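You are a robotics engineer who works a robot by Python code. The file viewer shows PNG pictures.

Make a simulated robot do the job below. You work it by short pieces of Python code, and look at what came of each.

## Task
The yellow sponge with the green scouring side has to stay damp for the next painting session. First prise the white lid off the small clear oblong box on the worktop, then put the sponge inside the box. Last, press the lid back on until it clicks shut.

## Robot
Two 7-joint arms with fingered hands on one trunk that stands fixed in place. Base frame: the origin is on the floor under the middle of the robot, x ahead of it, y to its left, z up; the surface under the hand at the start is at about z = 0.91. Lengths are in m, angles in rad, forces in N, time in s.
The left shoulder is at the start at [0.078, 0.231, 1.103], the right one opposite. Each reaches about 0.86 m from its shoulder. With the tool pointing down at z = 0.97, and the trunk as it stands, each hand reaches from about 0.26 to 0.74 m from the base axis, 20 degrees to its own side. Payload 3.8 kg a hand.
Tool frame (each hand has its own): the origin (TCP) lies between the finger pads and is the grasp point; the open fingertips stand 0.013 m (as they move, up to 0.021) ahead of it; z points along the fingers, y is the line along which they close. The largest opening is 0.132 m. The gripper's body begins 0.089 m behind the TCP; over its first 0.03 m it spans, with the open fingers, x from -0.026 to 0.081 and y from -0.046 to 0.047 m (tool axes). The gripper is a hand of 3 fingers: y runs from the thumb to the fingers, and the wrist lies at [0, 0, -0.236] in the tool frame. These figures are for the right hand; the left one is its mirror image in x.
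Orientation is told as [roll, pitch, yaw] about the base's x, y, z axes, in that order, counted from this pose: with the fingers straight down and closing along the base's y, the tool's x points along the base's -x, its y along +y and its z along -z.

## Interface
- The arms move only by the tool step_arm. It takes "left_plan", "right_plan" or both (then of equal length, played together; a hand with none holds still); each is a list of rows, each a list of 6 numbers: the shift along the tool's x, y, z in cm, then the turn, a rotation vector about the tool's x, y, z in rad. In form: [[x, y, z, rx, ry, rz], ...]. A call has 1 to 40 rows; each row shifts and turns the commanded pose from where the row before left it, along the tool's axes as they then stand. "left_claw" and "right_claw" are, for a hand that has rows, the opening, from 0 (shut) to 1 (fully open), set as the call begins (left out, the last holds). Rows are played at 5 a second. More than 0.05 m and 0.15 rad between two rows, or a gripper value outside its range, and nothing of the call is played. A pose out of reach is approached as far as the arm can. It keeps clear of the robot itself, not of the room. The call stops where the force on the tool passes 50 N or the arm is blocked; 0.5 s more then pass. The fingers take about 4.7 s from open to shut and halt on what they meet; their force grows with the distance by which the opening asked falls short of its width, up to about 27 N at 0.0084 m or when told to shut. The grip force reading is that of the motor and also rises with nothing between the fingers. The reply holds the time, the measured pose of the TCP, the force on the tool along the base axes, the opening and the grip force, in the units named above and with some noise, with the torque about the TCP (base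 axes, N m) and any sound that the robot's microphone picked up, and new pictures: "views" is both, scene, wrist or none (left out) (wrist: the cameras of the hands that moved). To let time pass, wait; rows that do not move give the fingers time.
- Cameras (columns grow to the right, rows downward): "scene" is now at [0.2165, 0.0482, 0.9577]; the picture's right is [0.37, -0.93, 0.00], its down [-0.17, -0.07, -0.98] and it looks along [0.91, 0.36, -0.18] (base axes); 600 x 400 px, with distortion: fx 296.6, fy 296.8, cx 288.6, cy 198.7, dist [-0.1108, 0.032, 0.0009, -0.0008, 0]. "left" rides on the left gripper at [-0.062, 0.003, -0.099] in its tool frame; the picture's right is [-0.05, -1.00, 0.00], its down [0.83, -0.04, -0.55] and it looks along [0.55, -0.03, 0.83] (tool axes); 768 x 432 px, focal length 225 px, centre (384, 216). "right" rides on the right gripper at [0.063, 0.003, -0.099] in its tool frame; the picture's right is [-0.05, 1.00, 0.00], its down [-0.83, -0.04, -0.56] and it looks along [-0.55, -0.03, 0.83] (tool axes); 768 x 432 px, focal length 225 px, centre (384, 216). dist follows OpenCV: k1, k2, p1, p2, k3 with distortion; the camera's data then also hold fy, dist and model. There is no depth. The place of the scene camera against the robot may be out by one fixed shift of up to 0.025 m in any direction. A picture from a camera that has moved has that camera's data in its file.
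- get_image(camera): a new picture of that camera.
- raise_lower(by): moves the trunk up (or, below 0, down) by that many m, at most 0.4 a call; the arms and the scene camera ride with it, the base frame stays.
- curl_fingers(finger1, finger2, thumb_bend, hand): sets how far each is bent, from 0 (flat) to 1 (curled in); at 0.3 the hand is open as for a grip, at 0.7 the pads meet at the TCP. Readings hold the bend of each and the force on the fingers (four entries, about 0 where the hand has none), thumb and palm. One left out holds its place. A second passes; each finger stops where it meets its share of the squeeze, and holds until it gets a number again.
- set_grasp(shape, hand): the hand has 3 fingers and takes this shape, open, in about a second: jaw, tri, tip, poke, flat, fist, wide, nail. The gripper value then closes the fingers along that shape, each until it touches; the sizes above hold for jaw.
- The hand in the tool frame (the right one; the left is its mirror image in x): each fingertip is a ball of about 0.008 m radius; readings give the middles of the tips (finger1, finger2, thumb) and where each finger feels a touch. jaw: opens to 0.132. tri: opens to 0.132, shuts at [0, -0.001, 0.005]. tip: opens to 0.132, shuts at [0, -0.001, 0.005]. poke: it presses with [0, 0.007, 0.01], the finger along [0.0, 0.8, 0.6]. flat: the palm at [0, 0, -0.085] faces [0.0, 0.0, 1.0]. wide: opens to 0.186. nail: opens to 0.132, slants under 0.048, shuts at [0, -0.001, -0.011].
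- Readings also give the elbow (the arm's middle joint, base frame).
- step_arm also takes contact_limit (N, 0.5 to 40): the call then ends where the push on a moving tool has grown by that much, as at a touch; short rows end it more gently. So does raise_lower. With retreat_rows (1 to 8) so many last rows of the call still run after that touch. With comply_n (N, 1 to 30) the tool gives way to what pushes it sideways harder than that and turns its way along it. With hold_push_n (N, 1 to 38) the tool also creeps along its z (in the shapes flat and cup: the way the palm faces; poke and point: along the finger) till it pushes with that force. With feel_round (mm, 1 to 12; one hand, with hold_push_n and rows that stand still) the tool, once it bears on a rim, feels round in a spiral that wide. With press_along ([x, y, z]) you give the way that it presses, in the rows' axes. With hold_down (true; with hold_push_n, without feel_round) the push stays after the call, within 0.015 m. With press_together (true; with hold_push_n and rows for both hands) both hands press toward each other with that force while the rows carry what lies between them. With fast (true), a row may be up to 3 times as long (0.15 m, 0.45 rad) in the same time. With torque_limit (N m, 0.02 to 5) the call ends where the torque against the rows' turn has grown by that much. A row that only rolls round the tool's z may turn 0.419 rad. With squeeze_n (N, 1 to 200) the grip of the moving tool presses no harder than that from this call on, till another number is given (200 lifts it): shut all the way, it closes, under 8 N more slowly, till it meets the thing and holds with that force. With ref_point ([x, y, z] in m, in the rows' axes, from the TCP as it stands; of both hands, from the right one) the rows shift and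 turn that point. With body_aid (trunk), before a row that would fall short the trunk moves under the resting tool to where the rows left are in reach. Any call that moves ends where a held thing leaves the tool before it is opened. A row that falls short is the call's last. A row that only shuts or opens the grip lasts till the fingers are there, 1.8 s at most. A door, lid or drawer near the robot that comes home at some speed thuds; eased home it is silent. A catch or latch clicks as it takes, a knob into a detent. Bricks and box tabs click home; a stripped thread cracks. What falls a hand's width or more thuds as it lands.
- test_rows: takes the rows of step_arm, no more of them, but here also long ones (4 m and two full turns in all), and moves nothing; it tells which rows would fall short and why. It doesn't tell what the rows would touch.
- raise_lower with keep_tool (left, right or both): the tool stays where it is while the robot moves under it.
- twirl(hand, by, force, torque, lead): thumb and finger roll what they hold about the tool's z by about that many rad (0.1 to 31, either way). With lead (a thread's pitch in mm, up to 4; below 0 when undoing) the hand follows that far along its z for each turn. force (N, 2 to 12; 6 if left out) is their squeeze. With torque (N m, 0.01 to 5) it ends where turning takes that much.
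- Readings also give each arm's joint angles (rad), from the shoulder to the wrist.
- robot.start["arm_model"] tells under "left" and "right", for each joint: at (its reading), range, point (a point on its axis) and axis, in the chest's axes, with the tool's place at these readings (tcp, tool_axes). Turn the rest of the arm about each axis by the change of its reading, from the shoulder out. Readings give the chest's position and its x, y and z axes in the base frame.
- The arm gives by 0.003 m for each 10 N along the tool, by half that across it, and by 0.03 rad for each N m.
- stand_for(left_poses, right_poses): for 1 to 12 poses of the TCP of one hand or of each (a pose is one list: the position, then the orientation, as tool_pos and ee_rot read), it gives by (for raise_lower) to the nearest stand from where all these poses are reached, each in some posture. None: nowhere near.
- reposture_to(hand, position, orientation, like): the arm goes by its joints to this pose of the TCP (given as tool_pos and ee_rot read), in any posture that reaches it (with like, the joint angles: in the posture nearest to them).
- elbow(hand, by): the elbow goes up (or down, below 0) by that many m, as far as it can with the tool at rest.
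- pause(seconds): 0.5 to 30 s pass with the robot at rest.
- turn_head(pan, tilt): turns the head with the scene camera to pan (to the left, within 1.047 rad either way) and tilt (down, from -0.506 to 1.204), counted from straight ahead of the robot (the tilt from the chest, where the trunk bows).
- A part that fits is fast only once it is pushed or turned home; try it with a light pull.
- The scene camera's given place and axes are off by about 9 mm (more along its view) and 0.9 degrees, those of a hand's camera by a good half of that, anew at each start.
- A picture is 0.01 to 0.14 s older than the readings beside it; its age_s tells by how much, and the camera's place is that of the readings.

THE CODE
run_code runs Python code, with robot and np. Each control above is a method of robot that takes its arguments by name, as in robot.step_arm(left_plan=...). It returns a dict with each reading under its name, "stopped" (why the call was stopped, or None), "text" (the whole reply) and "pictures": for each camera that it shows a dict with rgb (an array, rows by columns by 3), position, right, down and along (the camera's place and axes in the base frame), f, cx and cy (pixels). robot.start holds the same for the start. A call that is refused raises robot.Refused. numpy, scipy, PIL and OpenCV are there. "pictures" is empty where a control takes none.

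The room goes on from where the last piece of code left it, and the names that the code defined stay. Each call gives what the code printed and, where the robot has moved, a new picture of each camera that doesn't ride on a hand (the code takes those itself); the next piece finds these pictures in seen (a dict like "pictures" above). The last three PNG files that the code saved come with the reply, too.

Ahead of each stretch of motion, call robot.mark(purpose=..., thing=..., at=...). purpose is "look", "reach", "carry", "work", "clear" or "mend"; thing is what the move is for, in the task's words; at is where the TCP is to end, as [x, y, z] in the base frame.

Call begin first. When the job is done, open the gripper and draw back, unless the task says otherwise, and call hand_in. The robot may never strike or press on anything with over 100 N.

Request:
begin()

```text
The code runs in /workdir/runs/start0.
clock: 0.0
left_tool_pos: [0.3618, 0.2477, 1.205]
left_ee_rot: [-0.005, 0.0, -0.001]
left_contact_force: [0.3, -0.2, 0.0]
left_moment: [0.01, 0.01, 0.03]
left_gripper_width: 0.1319
left_finger_force: 0.1
left_shape: jaw
left_bend: [0.3, 0.3, 0.3]
left_finger forces: [0.0, 0.0, 0.1, 0.0, 0.0, 0.1]
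left_fingertips: [[-0.0121, 0.0736, 0.0051], [0.0115, 0.0743, 0.0045], [0.0006, -0.0752, 0.0041]]
left_joint angles: [2.96, 1.464, -1.665, 1.756, -0.791, 2.011, -0.559]
left_elbow: [0.2065, 0.4582, 1.2946]
right_tool_pos: [0.4195, -0.1258, 1.2238]
right_ee_rot: [-0.001, -0.001, 0.0]
right_contact_force: [0.4, -0.2, 0.8]
right_moment: [0.01, 0.02, -0.03]
right_gripper_width: 0.1317
right_finger_force: 0.1
right_shape: jaw
right_bend: [0.3, 0.3, 0.3]
right_finger forces: [0.0, 0.0, 0.0, 0.1, 0.0, 0.1]
right_fingertips: [[0.0127, 0.074, 0.0046], [-0.0117, 0.0738, 0.0049], [0.0002, -0.0748, 0.0038]]
right_joint angles: [2.754, 1.059, -1.422, 1.44, -0.866, 2.011, 2.705]
right_elbow: [0.2915, -0.3534, 1.317]
trunk travel left (down, up): [-0.38, 0.102]
chest position: [0.0381, 0.0012, 1.0794]
chest axes: [[0.8968, 0.0, -0.4423], [0.0, 1.0, 0.0], [0.4423, 0.0, 0.8968]]
head pan, tilt: [0.379, 0.185]
at 0 s; pictures: scene
```

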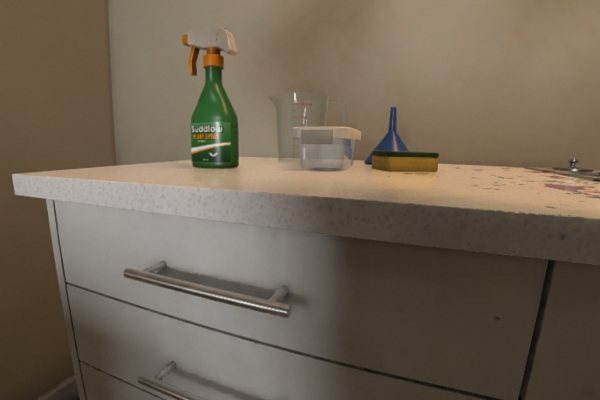

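```python
from PIL import Image
import json
print({k:v for k,v in robot.start.items() if k not in ('pictures','text')})
P={}
for c in ['scene','left','right']:
    r=robot.get_image(camera=c)
    p=r['pictures'][c]
    P[c]=p
    print(c,{k:v for k,v in p.items() if k!='rgb'})
im=Image.fromarray(P['scene']['rgb']).crop((240,70,480,210)).resize((1440,840),Image.BICUBIC);im.save('s.png')
Image.fromarray(P['left']['rgb']).save('l.png')
Image.fromarray(P['right']['rgb']).save('r.png')
```

```text
{'stopped': None, 'clock': 0.0, 'left_tool_pos': [0.3618, 0.2477, 1.205], 'left_ee_rot': [-0.005, 0.0, -0.001], 'left_contact_force': [0.3, -0.2, 0.0], 'left_moment': [0.01, 0.01, 0.03], 'left_gripper_width': 0.1319, 'left_finger_force': 0.1, 'left_shape': 'jaw', 'left_bend': [0.3, 0.3, 0.3], 'left_finger forces': [0.0, 0.0, 0.1, 0.0, 0.0, 0.1], 'left_fingertips': [[-0.0121, 0.0736, 0.0051], [0.0115, 0.0743, 0.0045], [0.0006, -0.0752, 0.0041]], 'left_joint angles': [2.96, 1.464, -1.665, 1.756, -0.791, 2.011, -0.559], 'left_elbow': [0.2065, 0.4582, 1.2946], 'right_tool_pos': [0.4195, -0.1258, 1.2238], 'right_ee_rot': [-0.001, -0.001, 0.0], 'right_contact_force': [0.4, -0.2, 0.8], 'right_moment': [0.01, 0.02, -0.03], 'right_gripper_width': 0.1317, 'right_finger_force': 0.1, 'right_shape': 'jaw', 'right_bend': [0.3, 0.3, 0.3], 'right_finger forces': [0.0, 0.0, 0.0, 0.1, 0.0, 0.1], 'right_fingertips': [[0.0127, 0.074, 0.0046], [-0.0117, 0.0738, 0.0049], [0.0002, -0.0748, 0.0038]], 'right_joint angles': [2.754, 1.059, -1.422, 1.44, -0.866, 2.011, 2.705], 'right_elbow': [0.2915, -0.3534, 1.317], 'trunk travel left (down, up)': [-0.38, 0.102], 'chest position': [0.0381, 0.0012, 1.0794], 'chest axes': [[0.8968, 0.0, -0.4423], [0.0, 1.0, 0.0], [0.4423, 0.0, 0.8968]], 'head pan, tilt': [0.379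, 0.185], 'arm_model': {'left': {'at': [2.96008, 1.46433, -1.66557, 1.75598, -0.79046, 2.00992, -0.55851], 'range': [[-1.15192, 2.96706], [-0.40143, 2.56563], [-2.56563, 2.56563], [0.03491, 2.51327], [-2.86234, 2.86234], [-2.00713, 2.00713], [-3.00197, 3.00197]], 'point': [[0.02, 0.1739, 0.0], [0.0237, 0.2309, 0.0387], [0.0306, 0.3047, 0.1008], [0.0543, 0.458, 0.2674], [0.0807, 0.4037, 0.3468], [0.1294, 0.2487, 0.4674], [0.1538, 0.2485, 0.4181]], 'axis': [[0.0, -0.9553, -0.2955], [-0.9836, -0.0534, 0.1725], [-0.0714, -0.7626, -0.6429], [0.9635, 0.1141, -0.2423], [-0.2406, 0.7662, -0.5958], [0.7614, 0.5297, 0.3737], [-0.4426, 0.0035, 0.8967]], 'slides': [False, False, False, False, False, False, False], 'tcp': [0.234, 0.2478, 0.2554], 'tool_axes': [[-0.8967, 0.0003, -0.4426], [0.0018, 1.0, -0.003], [0.4426, -0.0035, -0.8967]]}, 'right': {'at': [2.75448, 1.06011, -1.42297, 1.43937, -0.86638, 2.00992, 2.70439], 'range': [[-1.15192, 2.96706], [-0.40143, 2.56563], [-2.56563, 2.56563], [0.03491, 2.51327], [-2.86234, 2.86234], [-2.00713, 2.00713], [-3.00197, 3.00197]], 'point': [[0.02, -0.1739, 0.0], [0.0277, -0.2313, 0.0375], [0.0542, -0.2758, 0.1192], [0.1195, -0.3533, 0.323], [0.1419, -0.2922, 0.3985], [0.1734, -0.1263, 0.5101], [0.1977, -0.1262, 0.4607]], 'axis': [[0.0, -0.9553, 0.2955], [0.926, -0.1116, -0.3607], [0.2737, -0.4599, 0.8448], [-0.9542, -0.0195, 0.2985], [0.1557, 0.8198, 0.551], [-0.8126, 0.4235, -0.4005], [0.4422, 0.0003, -0.8969]], 'slides': [False, False, False, False, False, False, False], 'tcp': [0.2779, -0.1262, 0.2981], 'tool_axes': [[-0.8969, 0.0002, -0.4422], [0.0, 1.0, 0.0003], [0.4422, 0.0003, -0.8969]]}}}
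scene {'position': array([0.2165, 0.0482, 0.9577]), 'right': array([ 0.3704, -0.9289,  0.    ]), 'down': array([-0.1714, -0.0684, -0.9828]), 'along': array([ 0.9129,  0.364 , -0.1846]), 'f': 296.6, 'cx': 288.6, 'cy': 198.7, 'fy': 296.8, 'dist': array([-0.1108,  0.032 ,  0.0009, -0.0008,  0.    ]), 'model': 'radial', 'age_s': 0.026}
left {'position': array([0.4259, 0.2514, 1.3027]), 'right': array([ 0.0524, -0.9987,  0.0035]), 'down': array([-0.8312, -0.0417,  0.5545]), 'along': array([-0.5536, -0.032 , -0.8322]), 'f': 225.4, 'cx': 384.0, 'cy': 216.0, 'age_s': 0.036}
right {'position': array([ 0.3574, -0.1235,  1.3225]), 'right': array([ 5.110e-02,  9.987e-01, -3.000e-04]), 'down': array([ 0.8302, -0.0424,  0.5558]), 'along': array([ 0.5551, -0.0286, -0.8312]), 'f': 225.4, 'cx': 384.0, 'cy': 216.0, 'age_s': 0.029}
at 0 s; pictures: s.png, l.png, r.png
```

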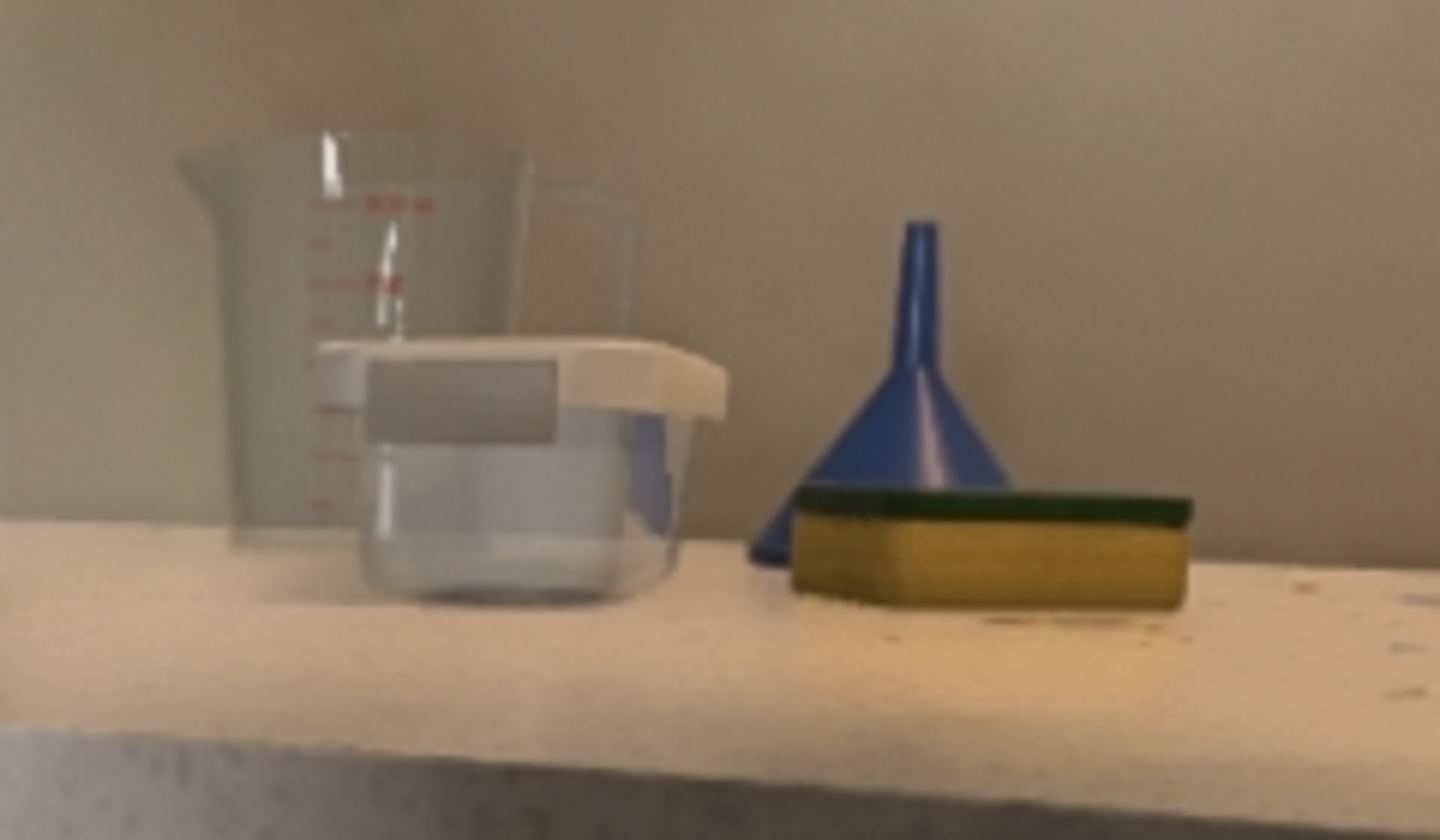

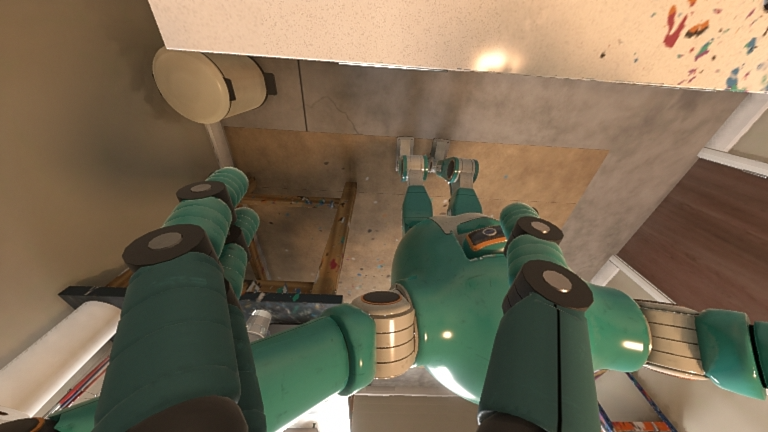

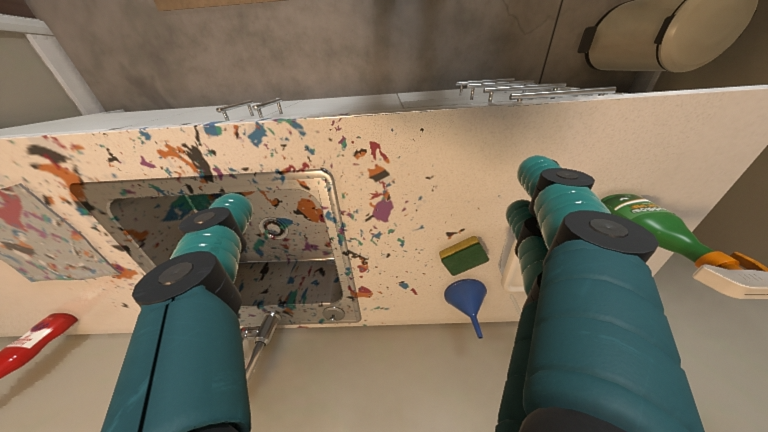

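```python
import cv2
from scipy.spatial.transform import Rotation as Rot
def grab(c,n=6):
    ims=[]
    for i in range(n):
        p=robot.get_image(camera=c)['pictures'][c]; ims.append(p['rgb'].astype(float))
    p=dict(p); p['rgb']=np.mean(ims,0).round().astype(np.uint8); return p
def ray(p,u,v):
    if 'dist' in p:
        K=np.array([[p['f'],0,p['cx']],[0,p['fy'],p['cy']],[0,0,1]])
        x,y=cv2.undistortPoints(np.array([[[u,v]]],float),K,np.array(p['dist']))[0,0]
    else: x=(u-p['cx'])/p['f']; y=(v-p['cy'])/p['f']
    return np.array(p['along'])+x*np.array(p['right'])+y*np.array(p['down'])
def onz(p,u,v,z):
    d=ray(p,u,v);o=np.array(p['position']);return o+d*(z-o[2])/d[2]
def proj(p,X):
    X=np.atleast_2d(X)-p['position']
    c=np.stack([X@p['right'],X@p['down'],X@p['along']],1)
    if 'dist' in p:
        K=np.array([[p['f'],0,p['cx']],[0,p['fy'],p['cy']],[0,0,1]])
        return cv2.projectPoints(c,np.zeros(3),np.zeros(3),K,np.array(p['dist']))[0][:,0]
    return c[:,:2]/c[:,2:]*p['f']+[p['cx'],p['cy']]
def tri(obs):
    A=np.zeros((3,3));b=np.zeros(3)
    for p,u,v in obs:
        d=ray(p,u,v);d/=np.linalg.norm(d);M=np.eye(3)-np.outer(d,d);A+=M;b+=M@p['position']
    X=np.linalg.solve(A,b)
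    return X,[ (proj(p,X)[0]-[u,v]).round(1) for p,u,v in obs]
def zoom(p,box,s,name,pts=None,gain=1,step=10):
    a=p['rgb'][box[1]:box[3],box[0]:box[2]]
    a=cv2.resize(a,None,fx=s,fy=s,interpolation=cv2.INTER_CUBIC)
    if gain!=1:
        m=a.mean((0,1)); a=np.clip((a-m)*gain+m,0,255).astype(np.uint8)
    a=np.ascontiguousarray(a)
    for u in range((box[0]//step+1)*step,box[2],step):
        x=int((u-box[0]+.5)*s);cv2.line(a,(x,0),(x,8),(255,0,0),1);cv2.putText(a,str(u),(x-12,20),0,0.4,(255,0,0),1)
    for v in range((box[1]//step+1)*step,box[3],step):
        y=int((v-box[1]+.5)*s);cv2.line(a,(0,y),(8,y),(255,0,0),1);cv2.putText(a,str(v),(10,y+4),0,0.4,(255,0,0),1)
    if pts is not None:
        for u,v in proj(p,pts): cv2.circle(a,(int((u-box[0]+.5)*s),int((v-box[1]+.5)*s)),2,(0,0,255),-1)
    Image.fromarray(a).save(name)
S0=grab('scene',10);R0=grab('right',6)
zoom(S0,(280,110,380,180),13,'s.png',gain=1.6)
zoom(R0,(420,200,560,320),8,'r.png')
print(robot.stand_for(left_poses=[[0.75,0.19,0.97,0,0,0]]))
print(robot.stand_for(right_poses=[[0.73,0.05,0.93,0,0,0]]))
```

```text
{'stopped': None, 'text': 'by: None', 'by': None, 'pictures': {}}
{'stopped': None, 'text': 'by: None', 'by': None, 'pictures': {}}
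at 0 s; pictures: scene, s.png, r.png
```

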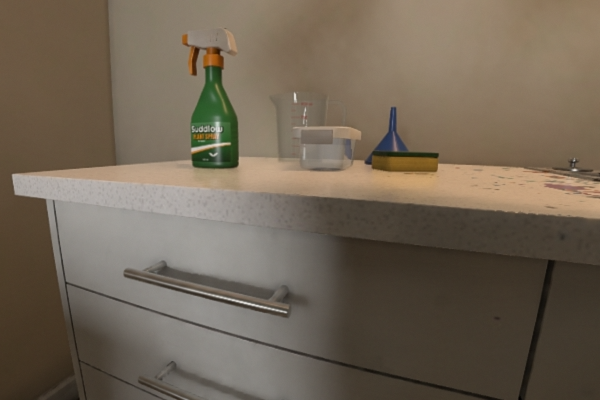

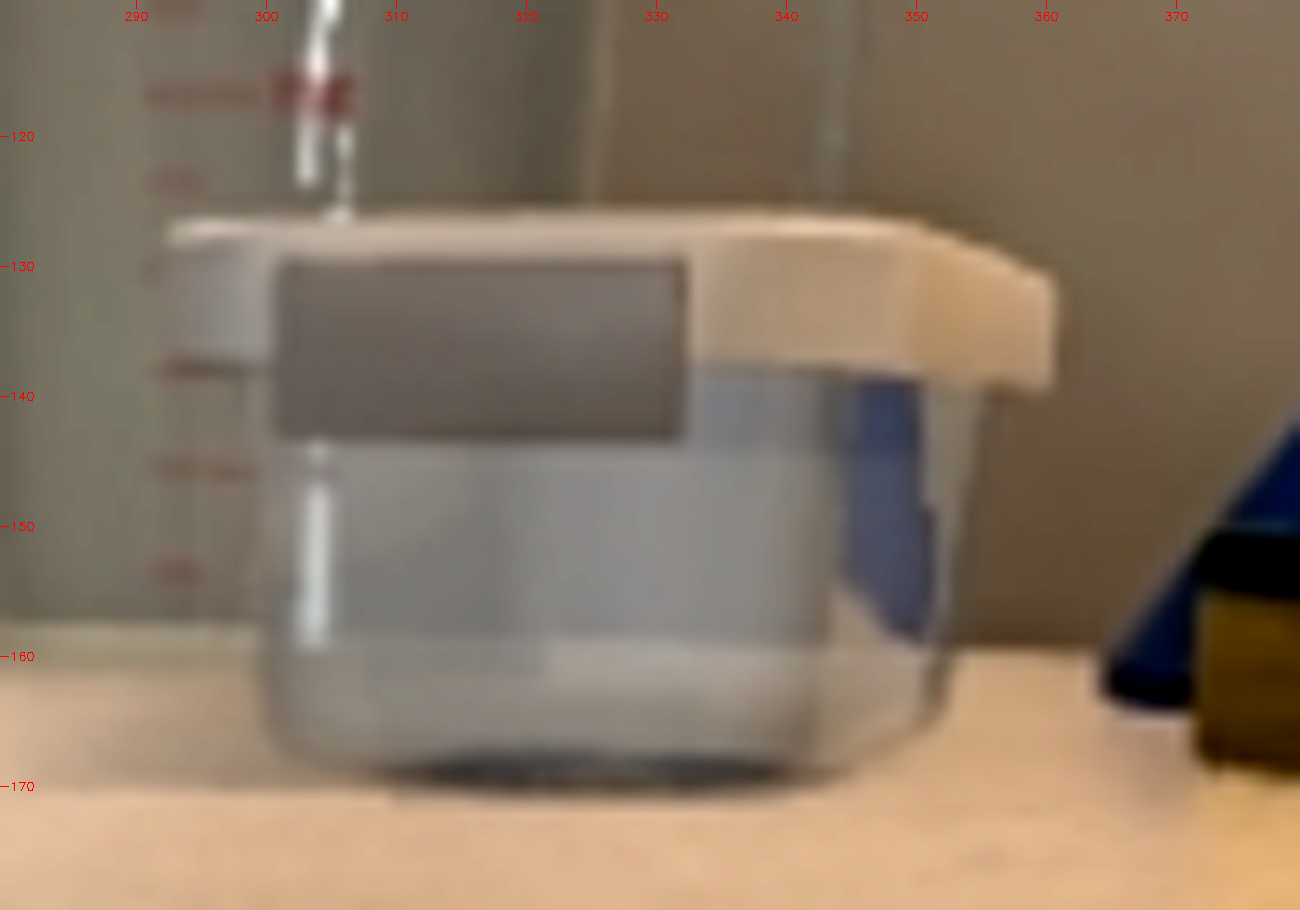

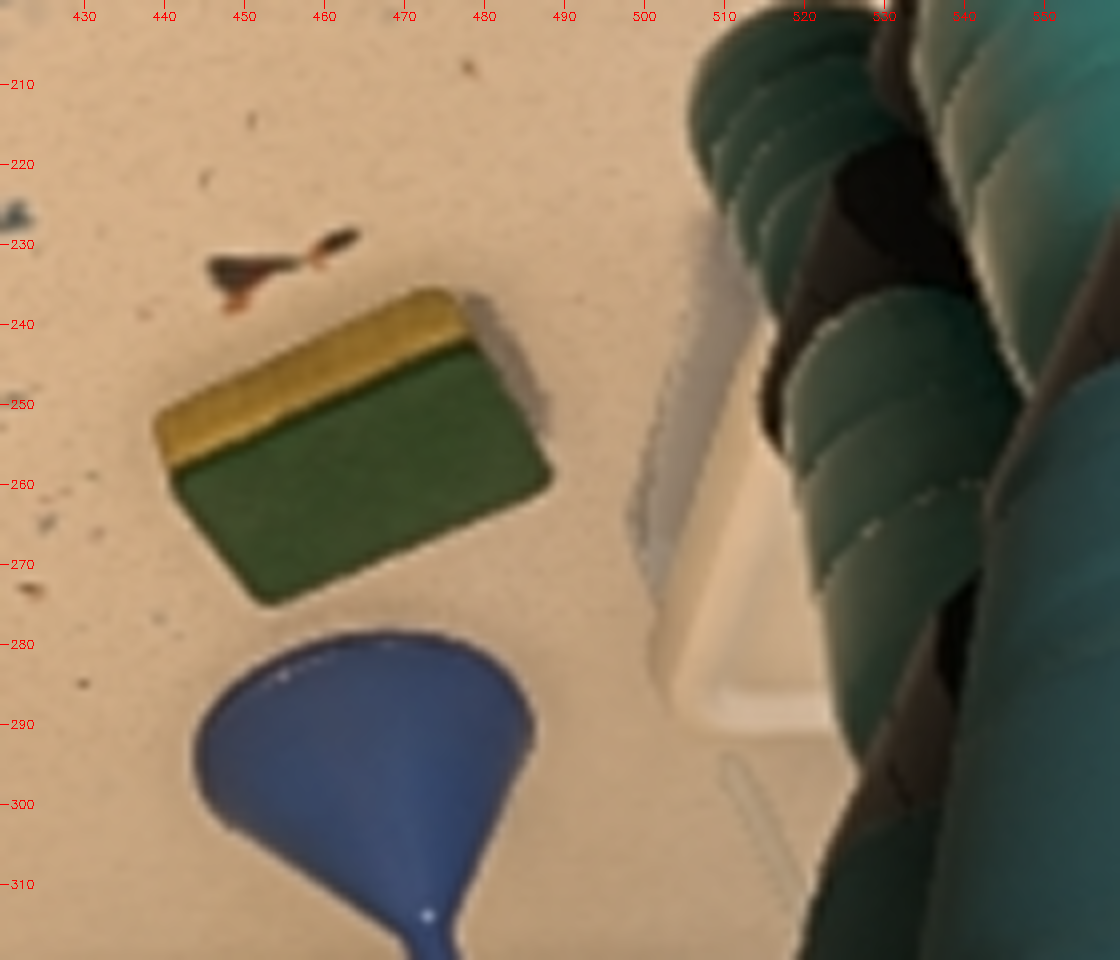

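```python
zoom(S0,(350,130,450,185),13,'s.png')
print(tri([(S0,438.5,153),(R0,440.5,258.5)]))
print(tri([(S0,372,150.7),(R0,489,259.5)]))
print(tri([(S0,437.5,171.5),(R0,438.5,251.5)]))
print(tri([(S0,360.5,131),(R0,504,290)]))
print('funnel tip',tri([(S0,393.5,107),(R0,480,337)]))
for uv in [(440.5,258.5),(478.5,241.5),(489,259.5),(452.5,276)]: print(onz(R0,*uv,0.94))
for uv in [(504,290),(518,245)]: print(onz(R0,*uv,0.98))
for uv in [(0,140),(384,112),(760,88),(300,328),(500,321)]: print(onz(R0,*uv,0.91))
def Rm(rpy): return Rot.from_euler('xyz',rpy).as_matrix()@np.diag([-1,1,-1])
def rpy(R): return Rot.from_matrix(R@np.diag([-1,1,-1])).as_euler('xyz')
for pitch in [0,-.2,-.4,-.6,-.9,-1.3]:
  for yaw in [0,1.57,-1.57,3.14]:
    R=Rot.from_euler('y',pitch).as_matrix()@Rm([0,0,yaw])
    print(pitch,yaw,robot.stand_for(left_poses=[[0.76,0.18,0.97,*rpy(R)]])['by'],robot.stand_for(right_poses=[[0.76,0.18,0.97,*rpy(R)]])['by'],robot.stand_for(right_poses=[[0.735,0.05,0.93,*rpy(R)]])['by'])
```

```text
(array([ 0.73811216, -0.00687854,  0.94297349]), [array([2.9, 1.2]), array([2.1, 0.6])])
(array([0.74350314, 0.10216231, 0.94496369]), [array([1. , 0.5]), array([0.9, 0.2])])
(array([ 0.74301225, -0.00664855,  0.91341195]), [array([2. , 0.9]), array([1.4, 0.4])])
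(array([0.80649125, 0.13369851, 0.98169631]), [array([0.1, 0.1]), array([0.1, 0. ])])
funnel tip (array([0.90597984, 0.07786148, 1.03688399]), [array([0.3, 0.2]), array([0.4, 0.1])])
[ 0.73883076 -0.0109604   0.94      ]
[0.69111948 0.06829224 0.94      ]
[0.74784982 0.10283291 0.94      ]
[0.80051108 0.02406267 0.94      ]
[0.80861972 0.13469925 0.98      ]
[0.66944087 0.12876346 0.98      ]
[ 0.43361992 -0.81866006  0.91      ]
[ 0.42264927 -0.1269272   0.91      ]
[0.41812078 0.47384473 0.91      ]
[ 1.06253328 -0.43708906  0.91      ]
[1.05503762 0.21202481 0.91      ]
0 0 None None None
0 1.57 None None None
0 -1.57 None None None
0 3.14 None None None
-0.2 0 None None None
-0.2 1.57 None None None
-0.2 -1.57 None None None
-0.2 3.14 None None None
-0.4 0 None None None
-0.4 1.57 None None None
-0.4 -1.57 None None None
-0.4 3.14 None None None
-0.6 0 0.0 None -0.1
-0.6 1.57 0.0 None -0.1
-0.6 -1.57 0.0 None -0.1
-0.6 3.14 0.0 None -0.1
-0.9 0 0.0 None -0.1
-0.9 1.57 0.0 None -0.1
-0.9 -1.57 0.0 None -0.1
-0.9 3.14 0.0 None -0.1
-1.3 0 0.0 None -0.1
-1.3 1.57 0.0 None -0.1
-1.3 -1.57 0.0 None -0.1
-1.3 3.14 0.0 None -0.1
at 0 s; pictures: scene, s.png
```

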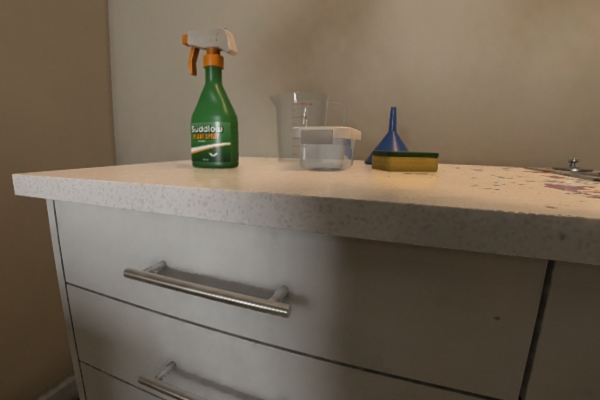

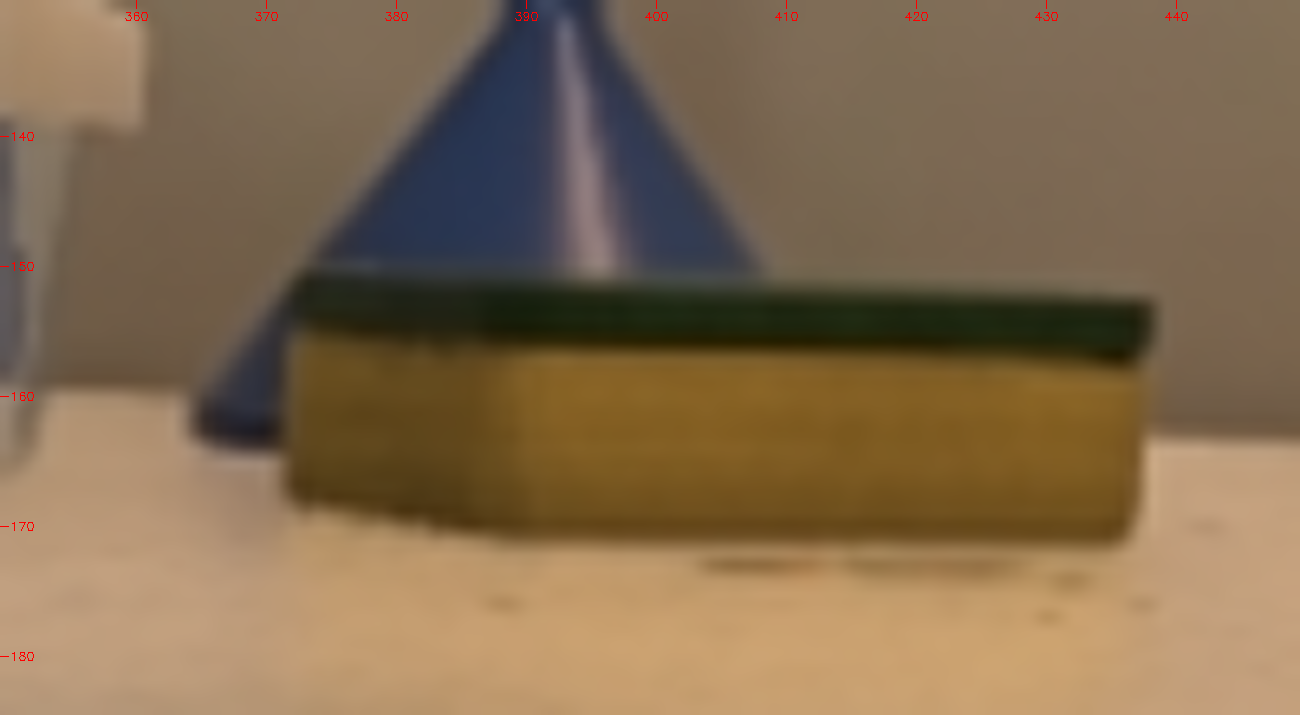

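```python
last=dict(robot.start)
CMD={h:(np.array(last[h+'_tool_pos']),Rm(last[h+'_ee_rot'])) for h in('left','right')}
def meas(h,r=None):
    r=r or last; return np.array(r[h+'_tool_pos']),Rm(r[h+'_ee_rot'])
def Rt(tilt,az,flip=False):
    # fingers lean by tilt from straight down toward azimuth az; closing axis level
    return Rot.from_euler('z',az).as_matrix()@Rot.from_euler('y',-tilt).as_matrix()@Rm([0,0,np.pi if flip else 0])
def rows_from(poses,start):
    p,R=start;rows=[]
    for q,Q in poses:
        rows.append([*(R.T@(q-p)*100),*Rot.from_matrix(R.T@Q).as_rotvec()]);p,R=q,Q
    return [[float(x) for x in r] for r in rows]
def seg(a,b,n=None,ds=0.03,da=0.12):
    p,R=a;q,Q=b;q=np.array(q,float);rv=Rot.from_matrix(R.T@Q).as_rotvec()
    if n is None: n=max(1,int(np.ceil(max(np.linalg.norm(q-p)/ds,np.linalg.norm(rv)/da))))
    return [(p+(q-p)*i/n,R@Rot.from_rotvec(rv*i/n).as_matrix()) for i in range(1,n+1)]
def path(start,wps,**k):
    out=[];a=start
    for w in wps: out+=seg(a,w,**k);a=out[-1]
    return out
def test(h,wps):
    ps=path(CMD[h],wps,ds=0.05,da=0.15)
    if len(ps)>40: ps=path(CMD[h],wps,ds=0.1,da=0.3)
    return robot.test_rows(**{h+'_plan':rows_from(ps,CMD[h])})['text']
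for x in [0.62,0.64,0.66,0.68,0.70,0.72]:
    print(x,robot.stand_for(left_poses=[[x,0.18,0.975,0,0,0]])['by'])
for t in [0,.15,.25,.35,.45]:
    print(t,test('left',[([0.737,0.178,0.978],Rt(t,0))]))
print('spray',tri([(S0,214,62),(R0,735,262)]))
```

```text
0.62 0.0
0.64 0.0
0.66 None
0.68 None
0.7 None
0.72 None
0 left hand would fall short: row 8, 9 (row 8: the arm is stretched; short by 0.009 m and 0.0 rad; no clear posture reaches the last pose from here; it does with the tool turned by [0.0, -0.524, 0.0] rad about the base axes; with body_aid the robot looks for a place from which the rows are in reach)
left fingertips at the last pose, as now bent (base frame): [[0.75, 0.253, 0.973], [0.726, 0.253, 0.973], [0.738, 0.104, 0.974]]
0.15 left hand would fall short: row 9 (row 9: the arm is stretched; short by 0.012 m and 0.0 rad; no clear posture reaches the last pose from here; it does with the tool turned by [0.0, -0.262, 0.0] rad about the base axes; with body_aid the robot looks for a place from which the rows are in reach)
left fingertips at the last pose, as now bent (base frame): [[0.751, 0.253, 0.975], [0.727, 0.253, 0.971], [0.739, 0.104, 0.974]]
0.25 every row is in reach
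left fingertips at the last pose, as now bent (base frame): [[0.751, 0.253, 0.976], [0.727, 0.253, 0.97], [0.739, 0.104, 0.974]]
0.35 every row is in reach
left fingertips at the last pose, as now bent (base frame): [[0.751, 0.253, 0.977], [0.728, 0.253, 0.969], [0.739, 0.104, 0.974]]
0.45 every row is in reach
left fingertips at the last pose, as now bent (base frame): [[0.751, 0.253, 0.979], [0.729, 0.253, 0.968], [0.74, 0.104, 0.974]]
spray (array([0.61503157, 0.34272447, 1.09190737]), [array([-6.4, -4.9]), array([-15.1,   0.3])])
at 0 s; pictures: scene
```

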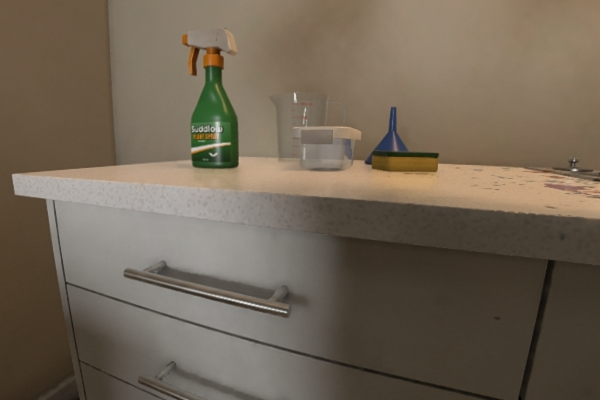

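```python
def show(r,hands=('left','right')):
    print('t',r['clock'],'stopped:',r['stopped'])
    for h in hands:
        print(h,*[f"{k}={r.get(h+'_'+k)}" for k in('tool_pos','ee_rot','contact_force','moment','gripper_width','finger_force','finger forces')])
    for l in r['text'].split('\n'):
        if not l.startswith(('left_','right_','clock','chest','head','trunk')) or 'touch' in l: print('  >',l)
def go(left=None,right=None,quiet=False,**kw):
    global last
    pl={h:ps for h,ps in(('left',left),('right',right)) if ps is not None}
    n=max(len(p) for p in pl.values())
    for h in pl: pl[h]=pl[h]+[pl[h][-1]]*(n-len(pl[h]))
    r=robot.step_arm(**{h+'_plan':rows_from(ps,CMD[h]) for h,ps in pl.items()},**kw)
    last=r
    for h,ps in pl.items():
        if r['stopped'] or any(k in kw for k in('hold_push_n','comply_n')): CMD[h]=meas(h,r)
        else: CMD[h]=ps[-1]
    if not quiet: show(r,tuple(pl))
    return r
robot.mark(purpose='reach',thing='white lid',at=[0.61,0.19,1.10])
r=go(left=path(CMD['left'],[([0.61,0.19,1.10],Rt(0.55,0))]))
L1=grab('left');Image.fromarray(L1['rgb']).save('l.png')
zoom(L1,(300,0,500,200),6,'z.png')
print(r['text'])
```

```text
t 2.6 stopped: None
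left tool_pos=[0.6127, 0.1895, 1.0989] ee_rot=[0.0, -0.551, -0.002] contact_force=[0.7, 0.2, 1.1] moment=[0.01, 0.05, -0.02] gripper_width=0.1319 finger_force=0.1 finger forces=[0.1, 0.0, 0.0, 0.0, 0.0, 0.0]
  > left joints allow a turn about the tool's z of: [2.269, -3.491]
clock: 2.6
left_tool_pos: [0.6127, 0.1895, 1.0989]
left_ee_rot: [0.0, -0.551, -0.002]
left_contact_force: [0.7, 0.2, 1.1]
left_moment: [0.01, 0.05, -0.02]
left_gripper_width: 0.1319
left_finger_force: 0.1
left_shape: jaw
left_bend: [0.3, 0.3, 0.3]
left_finger forces: [0.1, 0.0, 0.0, 0.0, 0.0, 0.0]
left_fingertips: [[-0.0121, 0.0736, 0.0051], [0.0115, 0.0743, 0.0045], [0.0006, -0.0752, 0.0041]]
left_joint angles: [2.538, 1.255, -1.632, 1.696, -1.503, 1.358, -0.59]
left_elbow: [0.2961, 0.4177, 1.2556]
right_tool_pos: [0.4193, -0.126, 1.2237]
right_ee_rot: [-0.001, -0.001, 0.0]
right_contact_force: [-0.2, 0.4, 0.4]
right_moment: [-0.01, -0.01, -0.02]
right_gripper_width: 0.1317
right_finger_force: 0.0
right_shape: jaw
right_bend: [0.3, 0.3, 0.3]
right_finger forces: [0.0, 0.0, 0.0, 0.0, 0.0, 0.0]
right_fingertips: [[0.0127, 0.074, 0.0046], [-0.0117, 0.0738, 0.0049], [0.0002, -0.0748, 0.0038]]
right_joint angles: [2.756, 1.059, -1.422, 1.438, -0.866, 2.012, 2.705]
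right_elbow: [0.2915, -0.3534, 1.317]
left joints allow a turn about the tool's z of: [2.269, -3.491]
trunk travel left (down, up): [-0.38, 0.102]
chest position: [0.04, -0.0008, 1.0781]
chest axes: [[0.8964, 0.0, -0.4433], [0.0, 1.0, 0.0001], [0.4433, -0.0001, 0.8964]]
head pan, tilt: [0.379, 0.185]
at 3 s; pictures: scene, l.png, z.png
```

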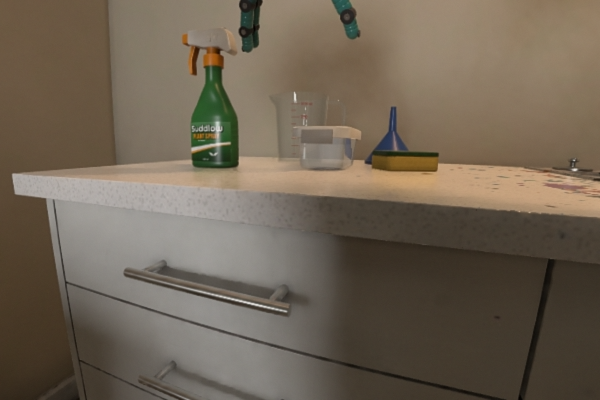

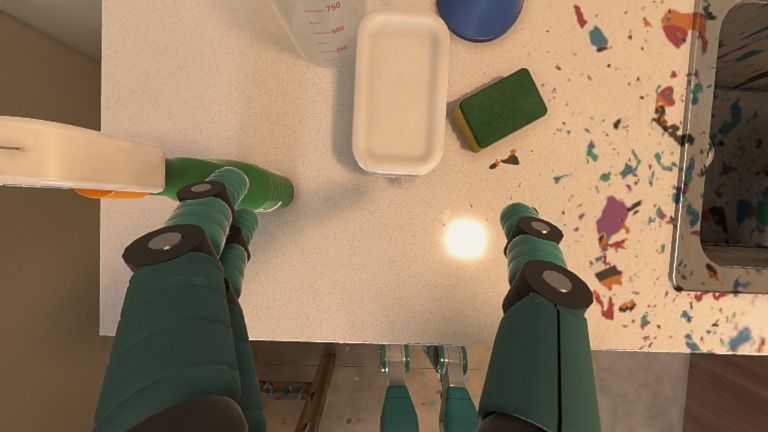

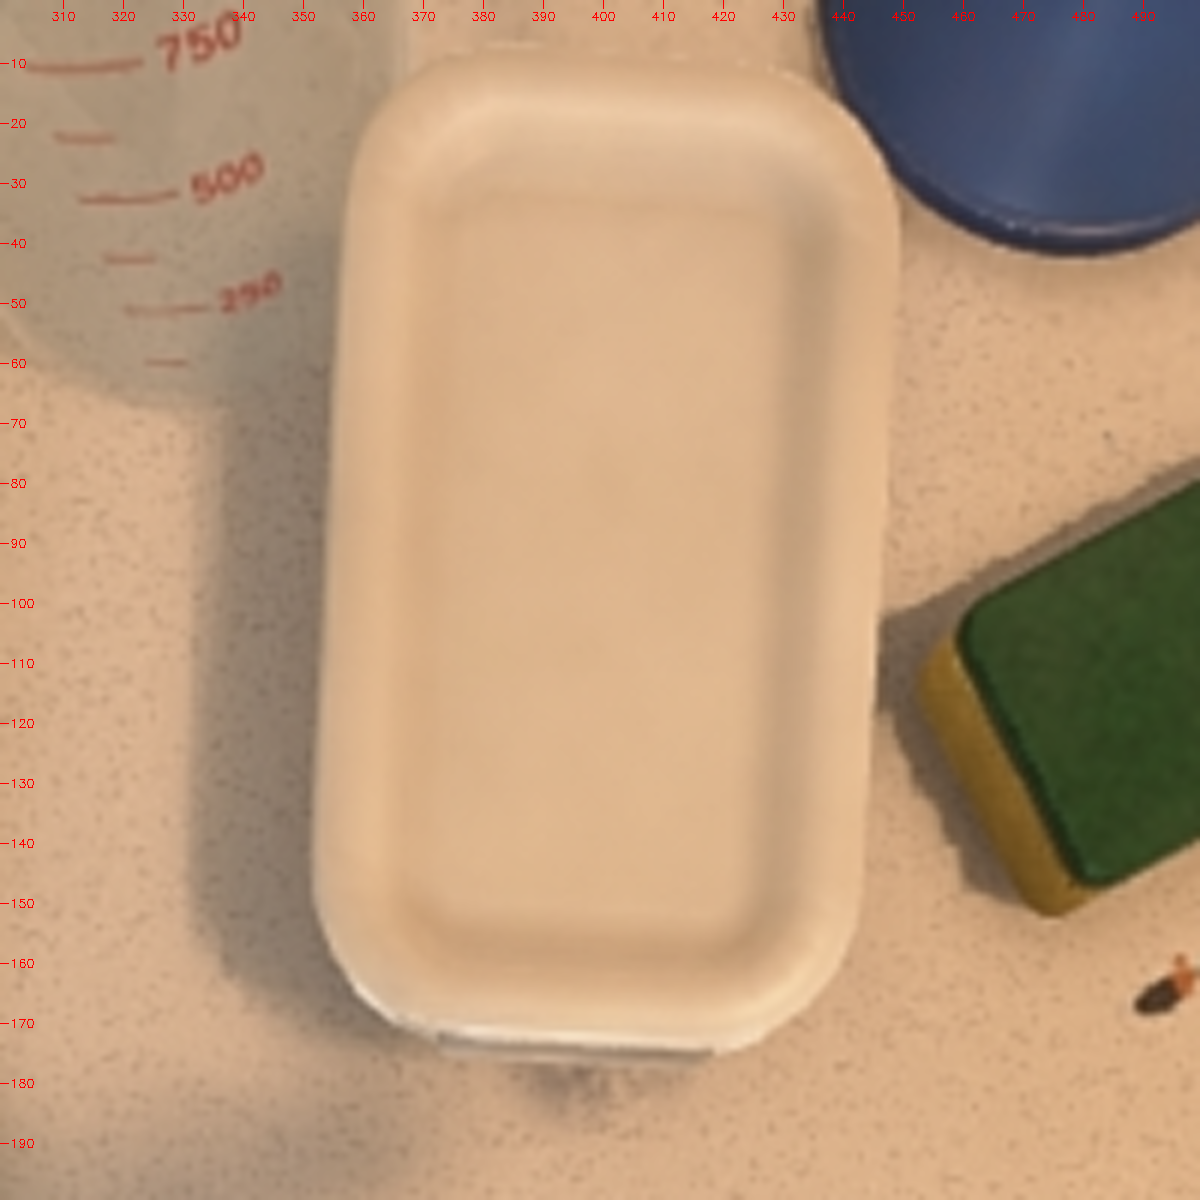

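```python
S1=grab('scene',10)
print(S1['position'],L1['position'])
zoom(L1,(440,55,560,175),8,'z.png')
zoom(S1,(225,0,385,70),8,'s.png',pts=np.array([meas('left')[0]+meas('left')[1]@np.array(t) for t in last['left_fingertips']]))
print('tab TL',tri([(S0,300.7,129.3),(L1,372.5,171.7)]))
print('tab TR',tri([(S0,332.3,129.3),(L1,418.5,174)]))
print('tab BR',tri([(S0,332.3,143.4),(L1,418,177)]))
for z in (0.975,):
  for uv in [(356.5,45),(351.7,140),(449.5,45),(443,140),(403,8.5),(396,174)]: print(uv,onz(L1,*uv,z).round(4))
for a,b in [((478.5,241.5),(480.5,149)),((489,259.5),(457.5,102)),((440.5,258.5),(549,113)),((452.5,276),(527,66.5))]:
    print(tri([(R0,*a),(L1,*b)]))
print('spot',tri([(R0,448,233),(L1,515,160)]))
print('spray head',tri([(S0,237,48),(L1,164,168)]))
print('spray base',onz(L1,293,192,0.91))
```

```text
[0.2162 0.0482 0.957 ] [0.6126 0.1931 1.2175]
tab TL (array([0.65034074, 0.20105674, 0.97867073]), [array([0.2, 0. ]), array([-0.3,  0.1])])
tab TR (array([0.65033492, 0.15216369, 0.97810906]), [array([0.1, 0. ]), array([-0.1,  0. ])])
tab BR (array([0.6497498 , 0.15034546, 0.95789323]), [array([ 0.9, -0.2]), array([-1.2,  0.3])])
(356.5, 45) [0.7818 0.2229 0.975 ]
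(351.7, 140) [0.6834 0.2243 0.975 ]
(449.5, 45) [0.7876 0.1251 0.975 ]
(443, 140) [0.6882 0.1269 0.975 ]
(403, 8.5) [0.8218 0.176  0.975 ]
(396, 174) [0.6497 0.1757 0.975 ]
(array([0.69155152, 0.06919584, 0.93857528]), [array([ 0.2, -0.3]), array([ 0.4, -0.5])])
(array([0.74569675, 0.10206861, 0.9414242 ]), [array([ 0.1, -0.2]), array([ 0.3, -0.5])])
(array([ 0.73780976, -0.01140289,  0.94134204]), [array([-0. ,  0.1]), array([-0.1,  0.2])])
(array([0.79050383, 0.02163196, 0.9466609 ]), [array([ 0.2, -0.6]), array([ 1.1, -1.5])])
spot (array([0.68676755, 0.00812031, 0.91042934]), [array([ 0.1, -0.2]), array([ 0.4, -0.4])])
spray head (array([0.62804895, 0.29790728, 1.10370771]), [array([-0.4, -0.3]), array([ 1.7, -0.7])])
spray base [0.62920487 0.30874623 0.91      ]
at 3 s; pictures: z.png, s.png
```

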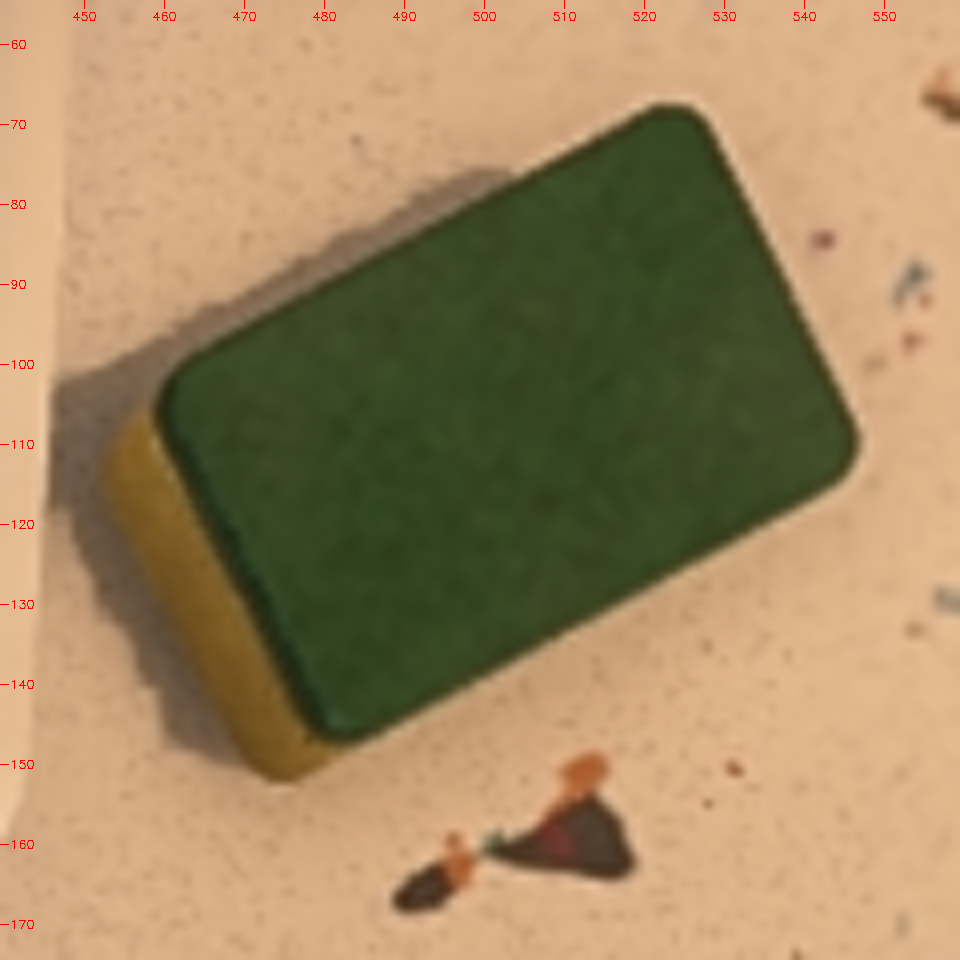

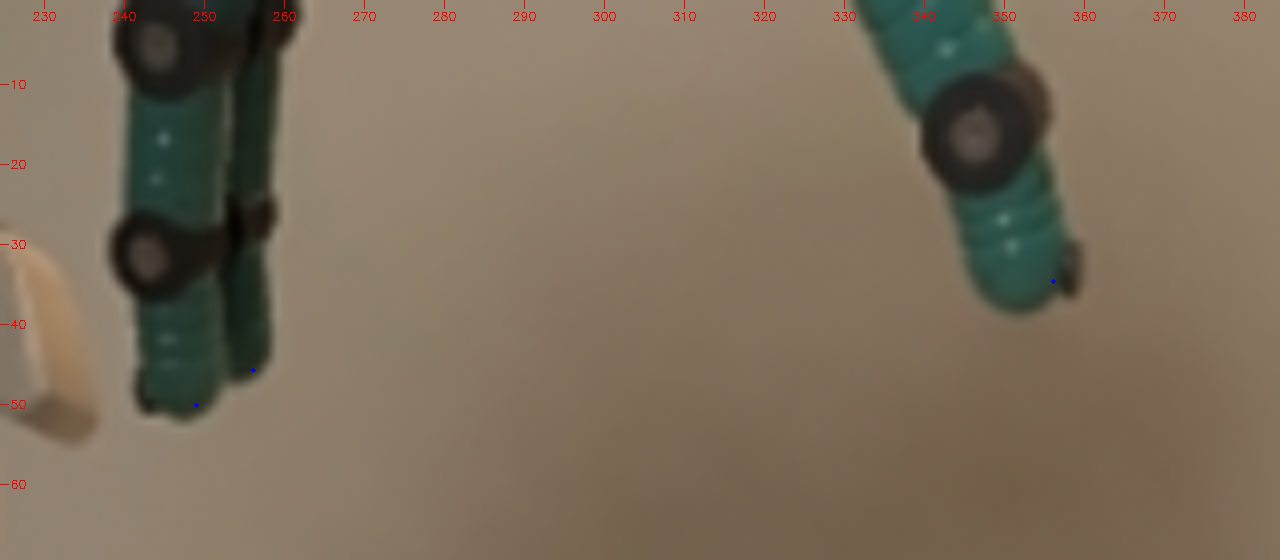

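```python
def Rs(tilt,az,spin):
    return Rot.from_euler('z',az).as_matrix()@Rot.from_euler('y',-tilt).as_matrix()@Rm([0,0,spin])
def test2(left=None,right=None):
    pl={h:ps for h,ps in(('left',left),('right',right)) if ps is not None}
    n=max(len(p) for p in pl.values())
    for h in pl: pl[h]=pl[h]+[pl[h][-1]]*(n-len(pl[h]))
    return robot.test_rows(**{h+'_plan':rows_from(ps,CMD[h]) for h,ps in pl.items()})['text']
p0=CMD['right'][0]
def rturn(p1,tilt,az,n):
    out=[]
    for i in range(1,n+1):
        t=i/n
        out.append((p0+(np.array(p1)-p0)*t,Rs(tilt*t,az*t,np.pi*t)))
    return out
ra=rturn([0.58,0.06,1.03],1.1,0.3,28)
rb=path(ra[-1],[([0.60,0.175,0.945],Rt(1.36,0,True)),([0.685,0.175,0.934],Rt(1.36,0,True))],ds=0.04)
print(np.abs(np.linalg.norm(np.array(rows_from(ra,CMD['right']))[:,3:],axis=1)).max(),len(rb))
la=path(CMD['left'],[([0.688,0.175,1.02],Rt(0.08,0)),([0.688,0.175,0.973],Rt(0.08,0))])
print(test2(left=la,right=ra+rb))
for ip in (0,0.1):
  for t in (.3,.35,.4,.45,.5):
    R=Rt(t,np.radians(30.5))@Rot.from_euler('x',ip).as_matrix()
    print(ip,t,R[:,2].round(2),test('left',[([0.742,0.046,0.932],R)])[:110].replace('\n',' '))
for x in (0.735,0.715,0.70):
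  for ip in (0,0.1,.2):
    R=Rt(0.28,np.pi/2)@Rot.from_euler('x',ip).as_matrix()
    print(x,ip,R[:,2].round(2),test('left',[([x,0.175,1.01],R),([x,0.175,0.94],R)])[:110].replace('\n',' '))
```

```text
0.1290177148940849 7
every row is in reach
left fingertips at the last pose, as now bent (base frame): [[0.701, 0.25, 0.969], [0.677, 0.25, 0.967], [0.689, 0.101, 0.969]]
right fingertips at the last pose, as now bent (base frame): [[0.694, 0.101, 0.944], [0.688, 0.101, 0.921], [0.69, 0.25, 0.933]]
0 0.3 [ 0.25  0.15 -0.96] left hand would fall short: row 6 (row 6: the arm is stretched; short by 0.018 m and 0.035 rad; no clear postu
0 0.35 [ 0.3   0.17 -0.94] left hand would fall short: row 6 (row 6: the arm is stretched; short by 0.01 m and 0.017 rad; no clear postur
0 0.4 [ 0.34  0.2  -0.92] every row is in reach left fingertips at the last pose, as now bent (base frame): [[0.717, 0.117, 0.932], [0.6
0 0.45 [ 0.37  0.22 -0.9 ] every row is in reach left fingertips at the last pose, as now bent (base frame): [[0.717, 0.117, 0.932], [0.6
0 0.5 [ 0.41  0.24 -0.88] every row is in reach left fingertips at the last pose, as now bent (base frame): [[0.717, 0.117, 0.933], [0.6
0.1 0.3 [ 0.3   0.06 -0.95] every row is in reach left fingertips at the last pose, as now bent (base frame): [[0.719, 0.118, 0.923], [0.6
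0.1 0.35 [ 0.34  0.09 -0.93] every row is in reach left fingertips at the last pose, as now bent (base frame): [[0.719, 0.118, 0.924], [0.7
0.1 0.4 [ 0.38  0.11 -0.92] every row is in reach left fingertips at the last pose, as now bent (base frame): [[0.72, 0.118, 0.925], [0.70
0.1 0.45 [ 0.42  0.13 -0.9 ] every row is in reach left fingertips at the last pose, as now bent (base frame): [[0.72, 0.118, 0.926], [0.70
0.1 0.5 [ 0.46  0.16 -0.87] every row is in reach left fingertips at the last pose, as now bent (base frame): [[0.72, 0.118, 0.926], [0.70
0.735 0 [ 0.    0.28 -0.96] left hand would fall short: row 9, 10, 11 (row 9: the arm is stretched; short by 0.006 m and 0.052 rad; no cle
0.735 0.1 [ 0.1   0.27 -0.96] left hand would fall short: row 10, 11 (row 10: the arm is stretched; short by 0.007 m and 0.07 rad; no clear 
0.735 0.2 [ 0.2   0.27 -0.94] left hand would fall short: row 11 (row 11: the arm is stretched; short by 0.006 m and 0.052 rad; another post
0.715 0 [ 0.    0.28 -0.96] left hand would fall short: row 10, 11 (row 10: the arm is stretched; short by 0.009 m and 0.105 rad; no clear
0.715 0.1 [ 0.1   0.27 -0.96] left hand would fall short: row 11 (row 11: the arm is stretched; short by 0.008 m and 0.087 rad; another post
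0.715 0.2 [ 0.2   0.27 -0.94] every row is in reach left fingertips at the last pose, as now bent (base frame): [[0.645, 0.193, 0.924], [0.6
0.7 0 [ 0.    0.28 -0.96] left hand would fall short: row 11 (row 11: the arm is stretched; short by 0.013 m and 0.14 rad; no clear post
0.7 0.1 [ 0.1   0.27 -0.96] every row is in reach left fingertips at the last pose, as now bent (base frame): [[0.628, 0.191, 0.931], [0.6
0.7 0.2 [ 0.2   0.27 -0.94] every row is in reach left fingertips at the last pose, as now bent (base frame): [[0.629, 0.193, 0.924], [0.6
at 3 s; pictures: scene
```

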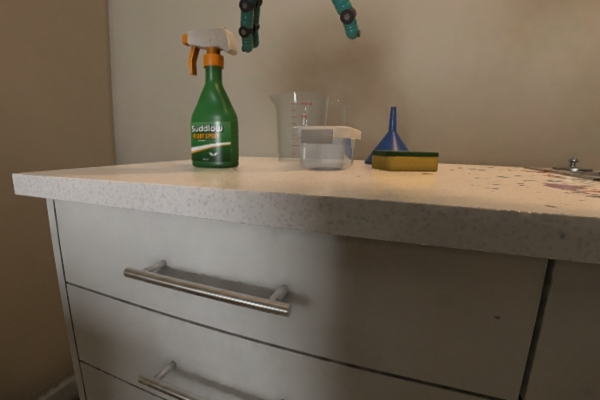

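```python
robot.mark(purpose='reach',thing='white lid and clear box',at=[0.688,0.175,1.0])
la=seg(CMD['left'],([0.688,0.175,1.0],Rt(0.08,-0.015)),n=18)
print(test2(left=la,right=ra))
r=go(left=la,right=ra,left_claw=0.9,right_claw=0.85)
L2=grab('left');R2=grab('right');S2=grab('scene',10)
Image.fromarray(L2['rgb']).save('l.png');Image.fromarray(R2['rgb']).save('r.png')
def tips(h): p,R=meas(h);return np.array([p+R@np.array(t) for t in last[h+'_fingertips']])
zoom(S2,(260,85,380,180),11,'s.png',pts=tips('left'));print(tips('left'),r['right_joint angles'],r['right_elbow'],r['left_elbow'])
```

```text
every row is in reach
left fingertips at the last pose, as now bent (base frame): [[0.702, 0.25, 0.996], [0.679, 0.25, 0.994], [0.688, 0.101, 0.995]]
right fingertips at the last pose, as now bent (base frame): [[0.613, -0.008, 1.038], [0.602, -0.011, 1.017], [0.562, 0.132, 1.028]]
t 8.6 stopped: None
left tool_pos=[0.6888, 0.1755, 0.9994] ee_rot=[0.007, -0.081, -0.013] contact_force=[-0.9, 0.2, 0.6] moment=[0.0, -0.01, 0.02] gripper_width=0.1188 finger_force=0.1 finger forces=[0.1, 0.0, 0.0, 0.0, 0.0, 0.1]
right tool_pos=[0.5816, 0.0607, 1.0304] ee_rot=[-0.004, 1.101, -2.844] contact_force=[0.3, 0.0, 0.2] moment=[-0.02, 0.01, 0.02] gripper_width=0.1105 finger_force=0.2 finger forces=[0.0, 0.0, 0.0, 0.0, 0.0, 0.0]
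  > left joints allow a turn about the tool's z of: [1.745, -4.189]
  > right joints allow a turn about the tool's z of: [3.491, -3.665]
[[0.70205864 0.2431625  0.9964666 ]
 [0.67860965 0.24337365 0.99365937]
 [0.68897742 0.10762162 0.99499611]] [2.391, 0.787, -1.653, 2.037, -2.421, 1.241, 0.215] [0.3776, -0.288, 1.2256] [0.3899, 0.2735, 1.1914]
at 9 s; pictures: scene, l.png, r.png, s.png
```

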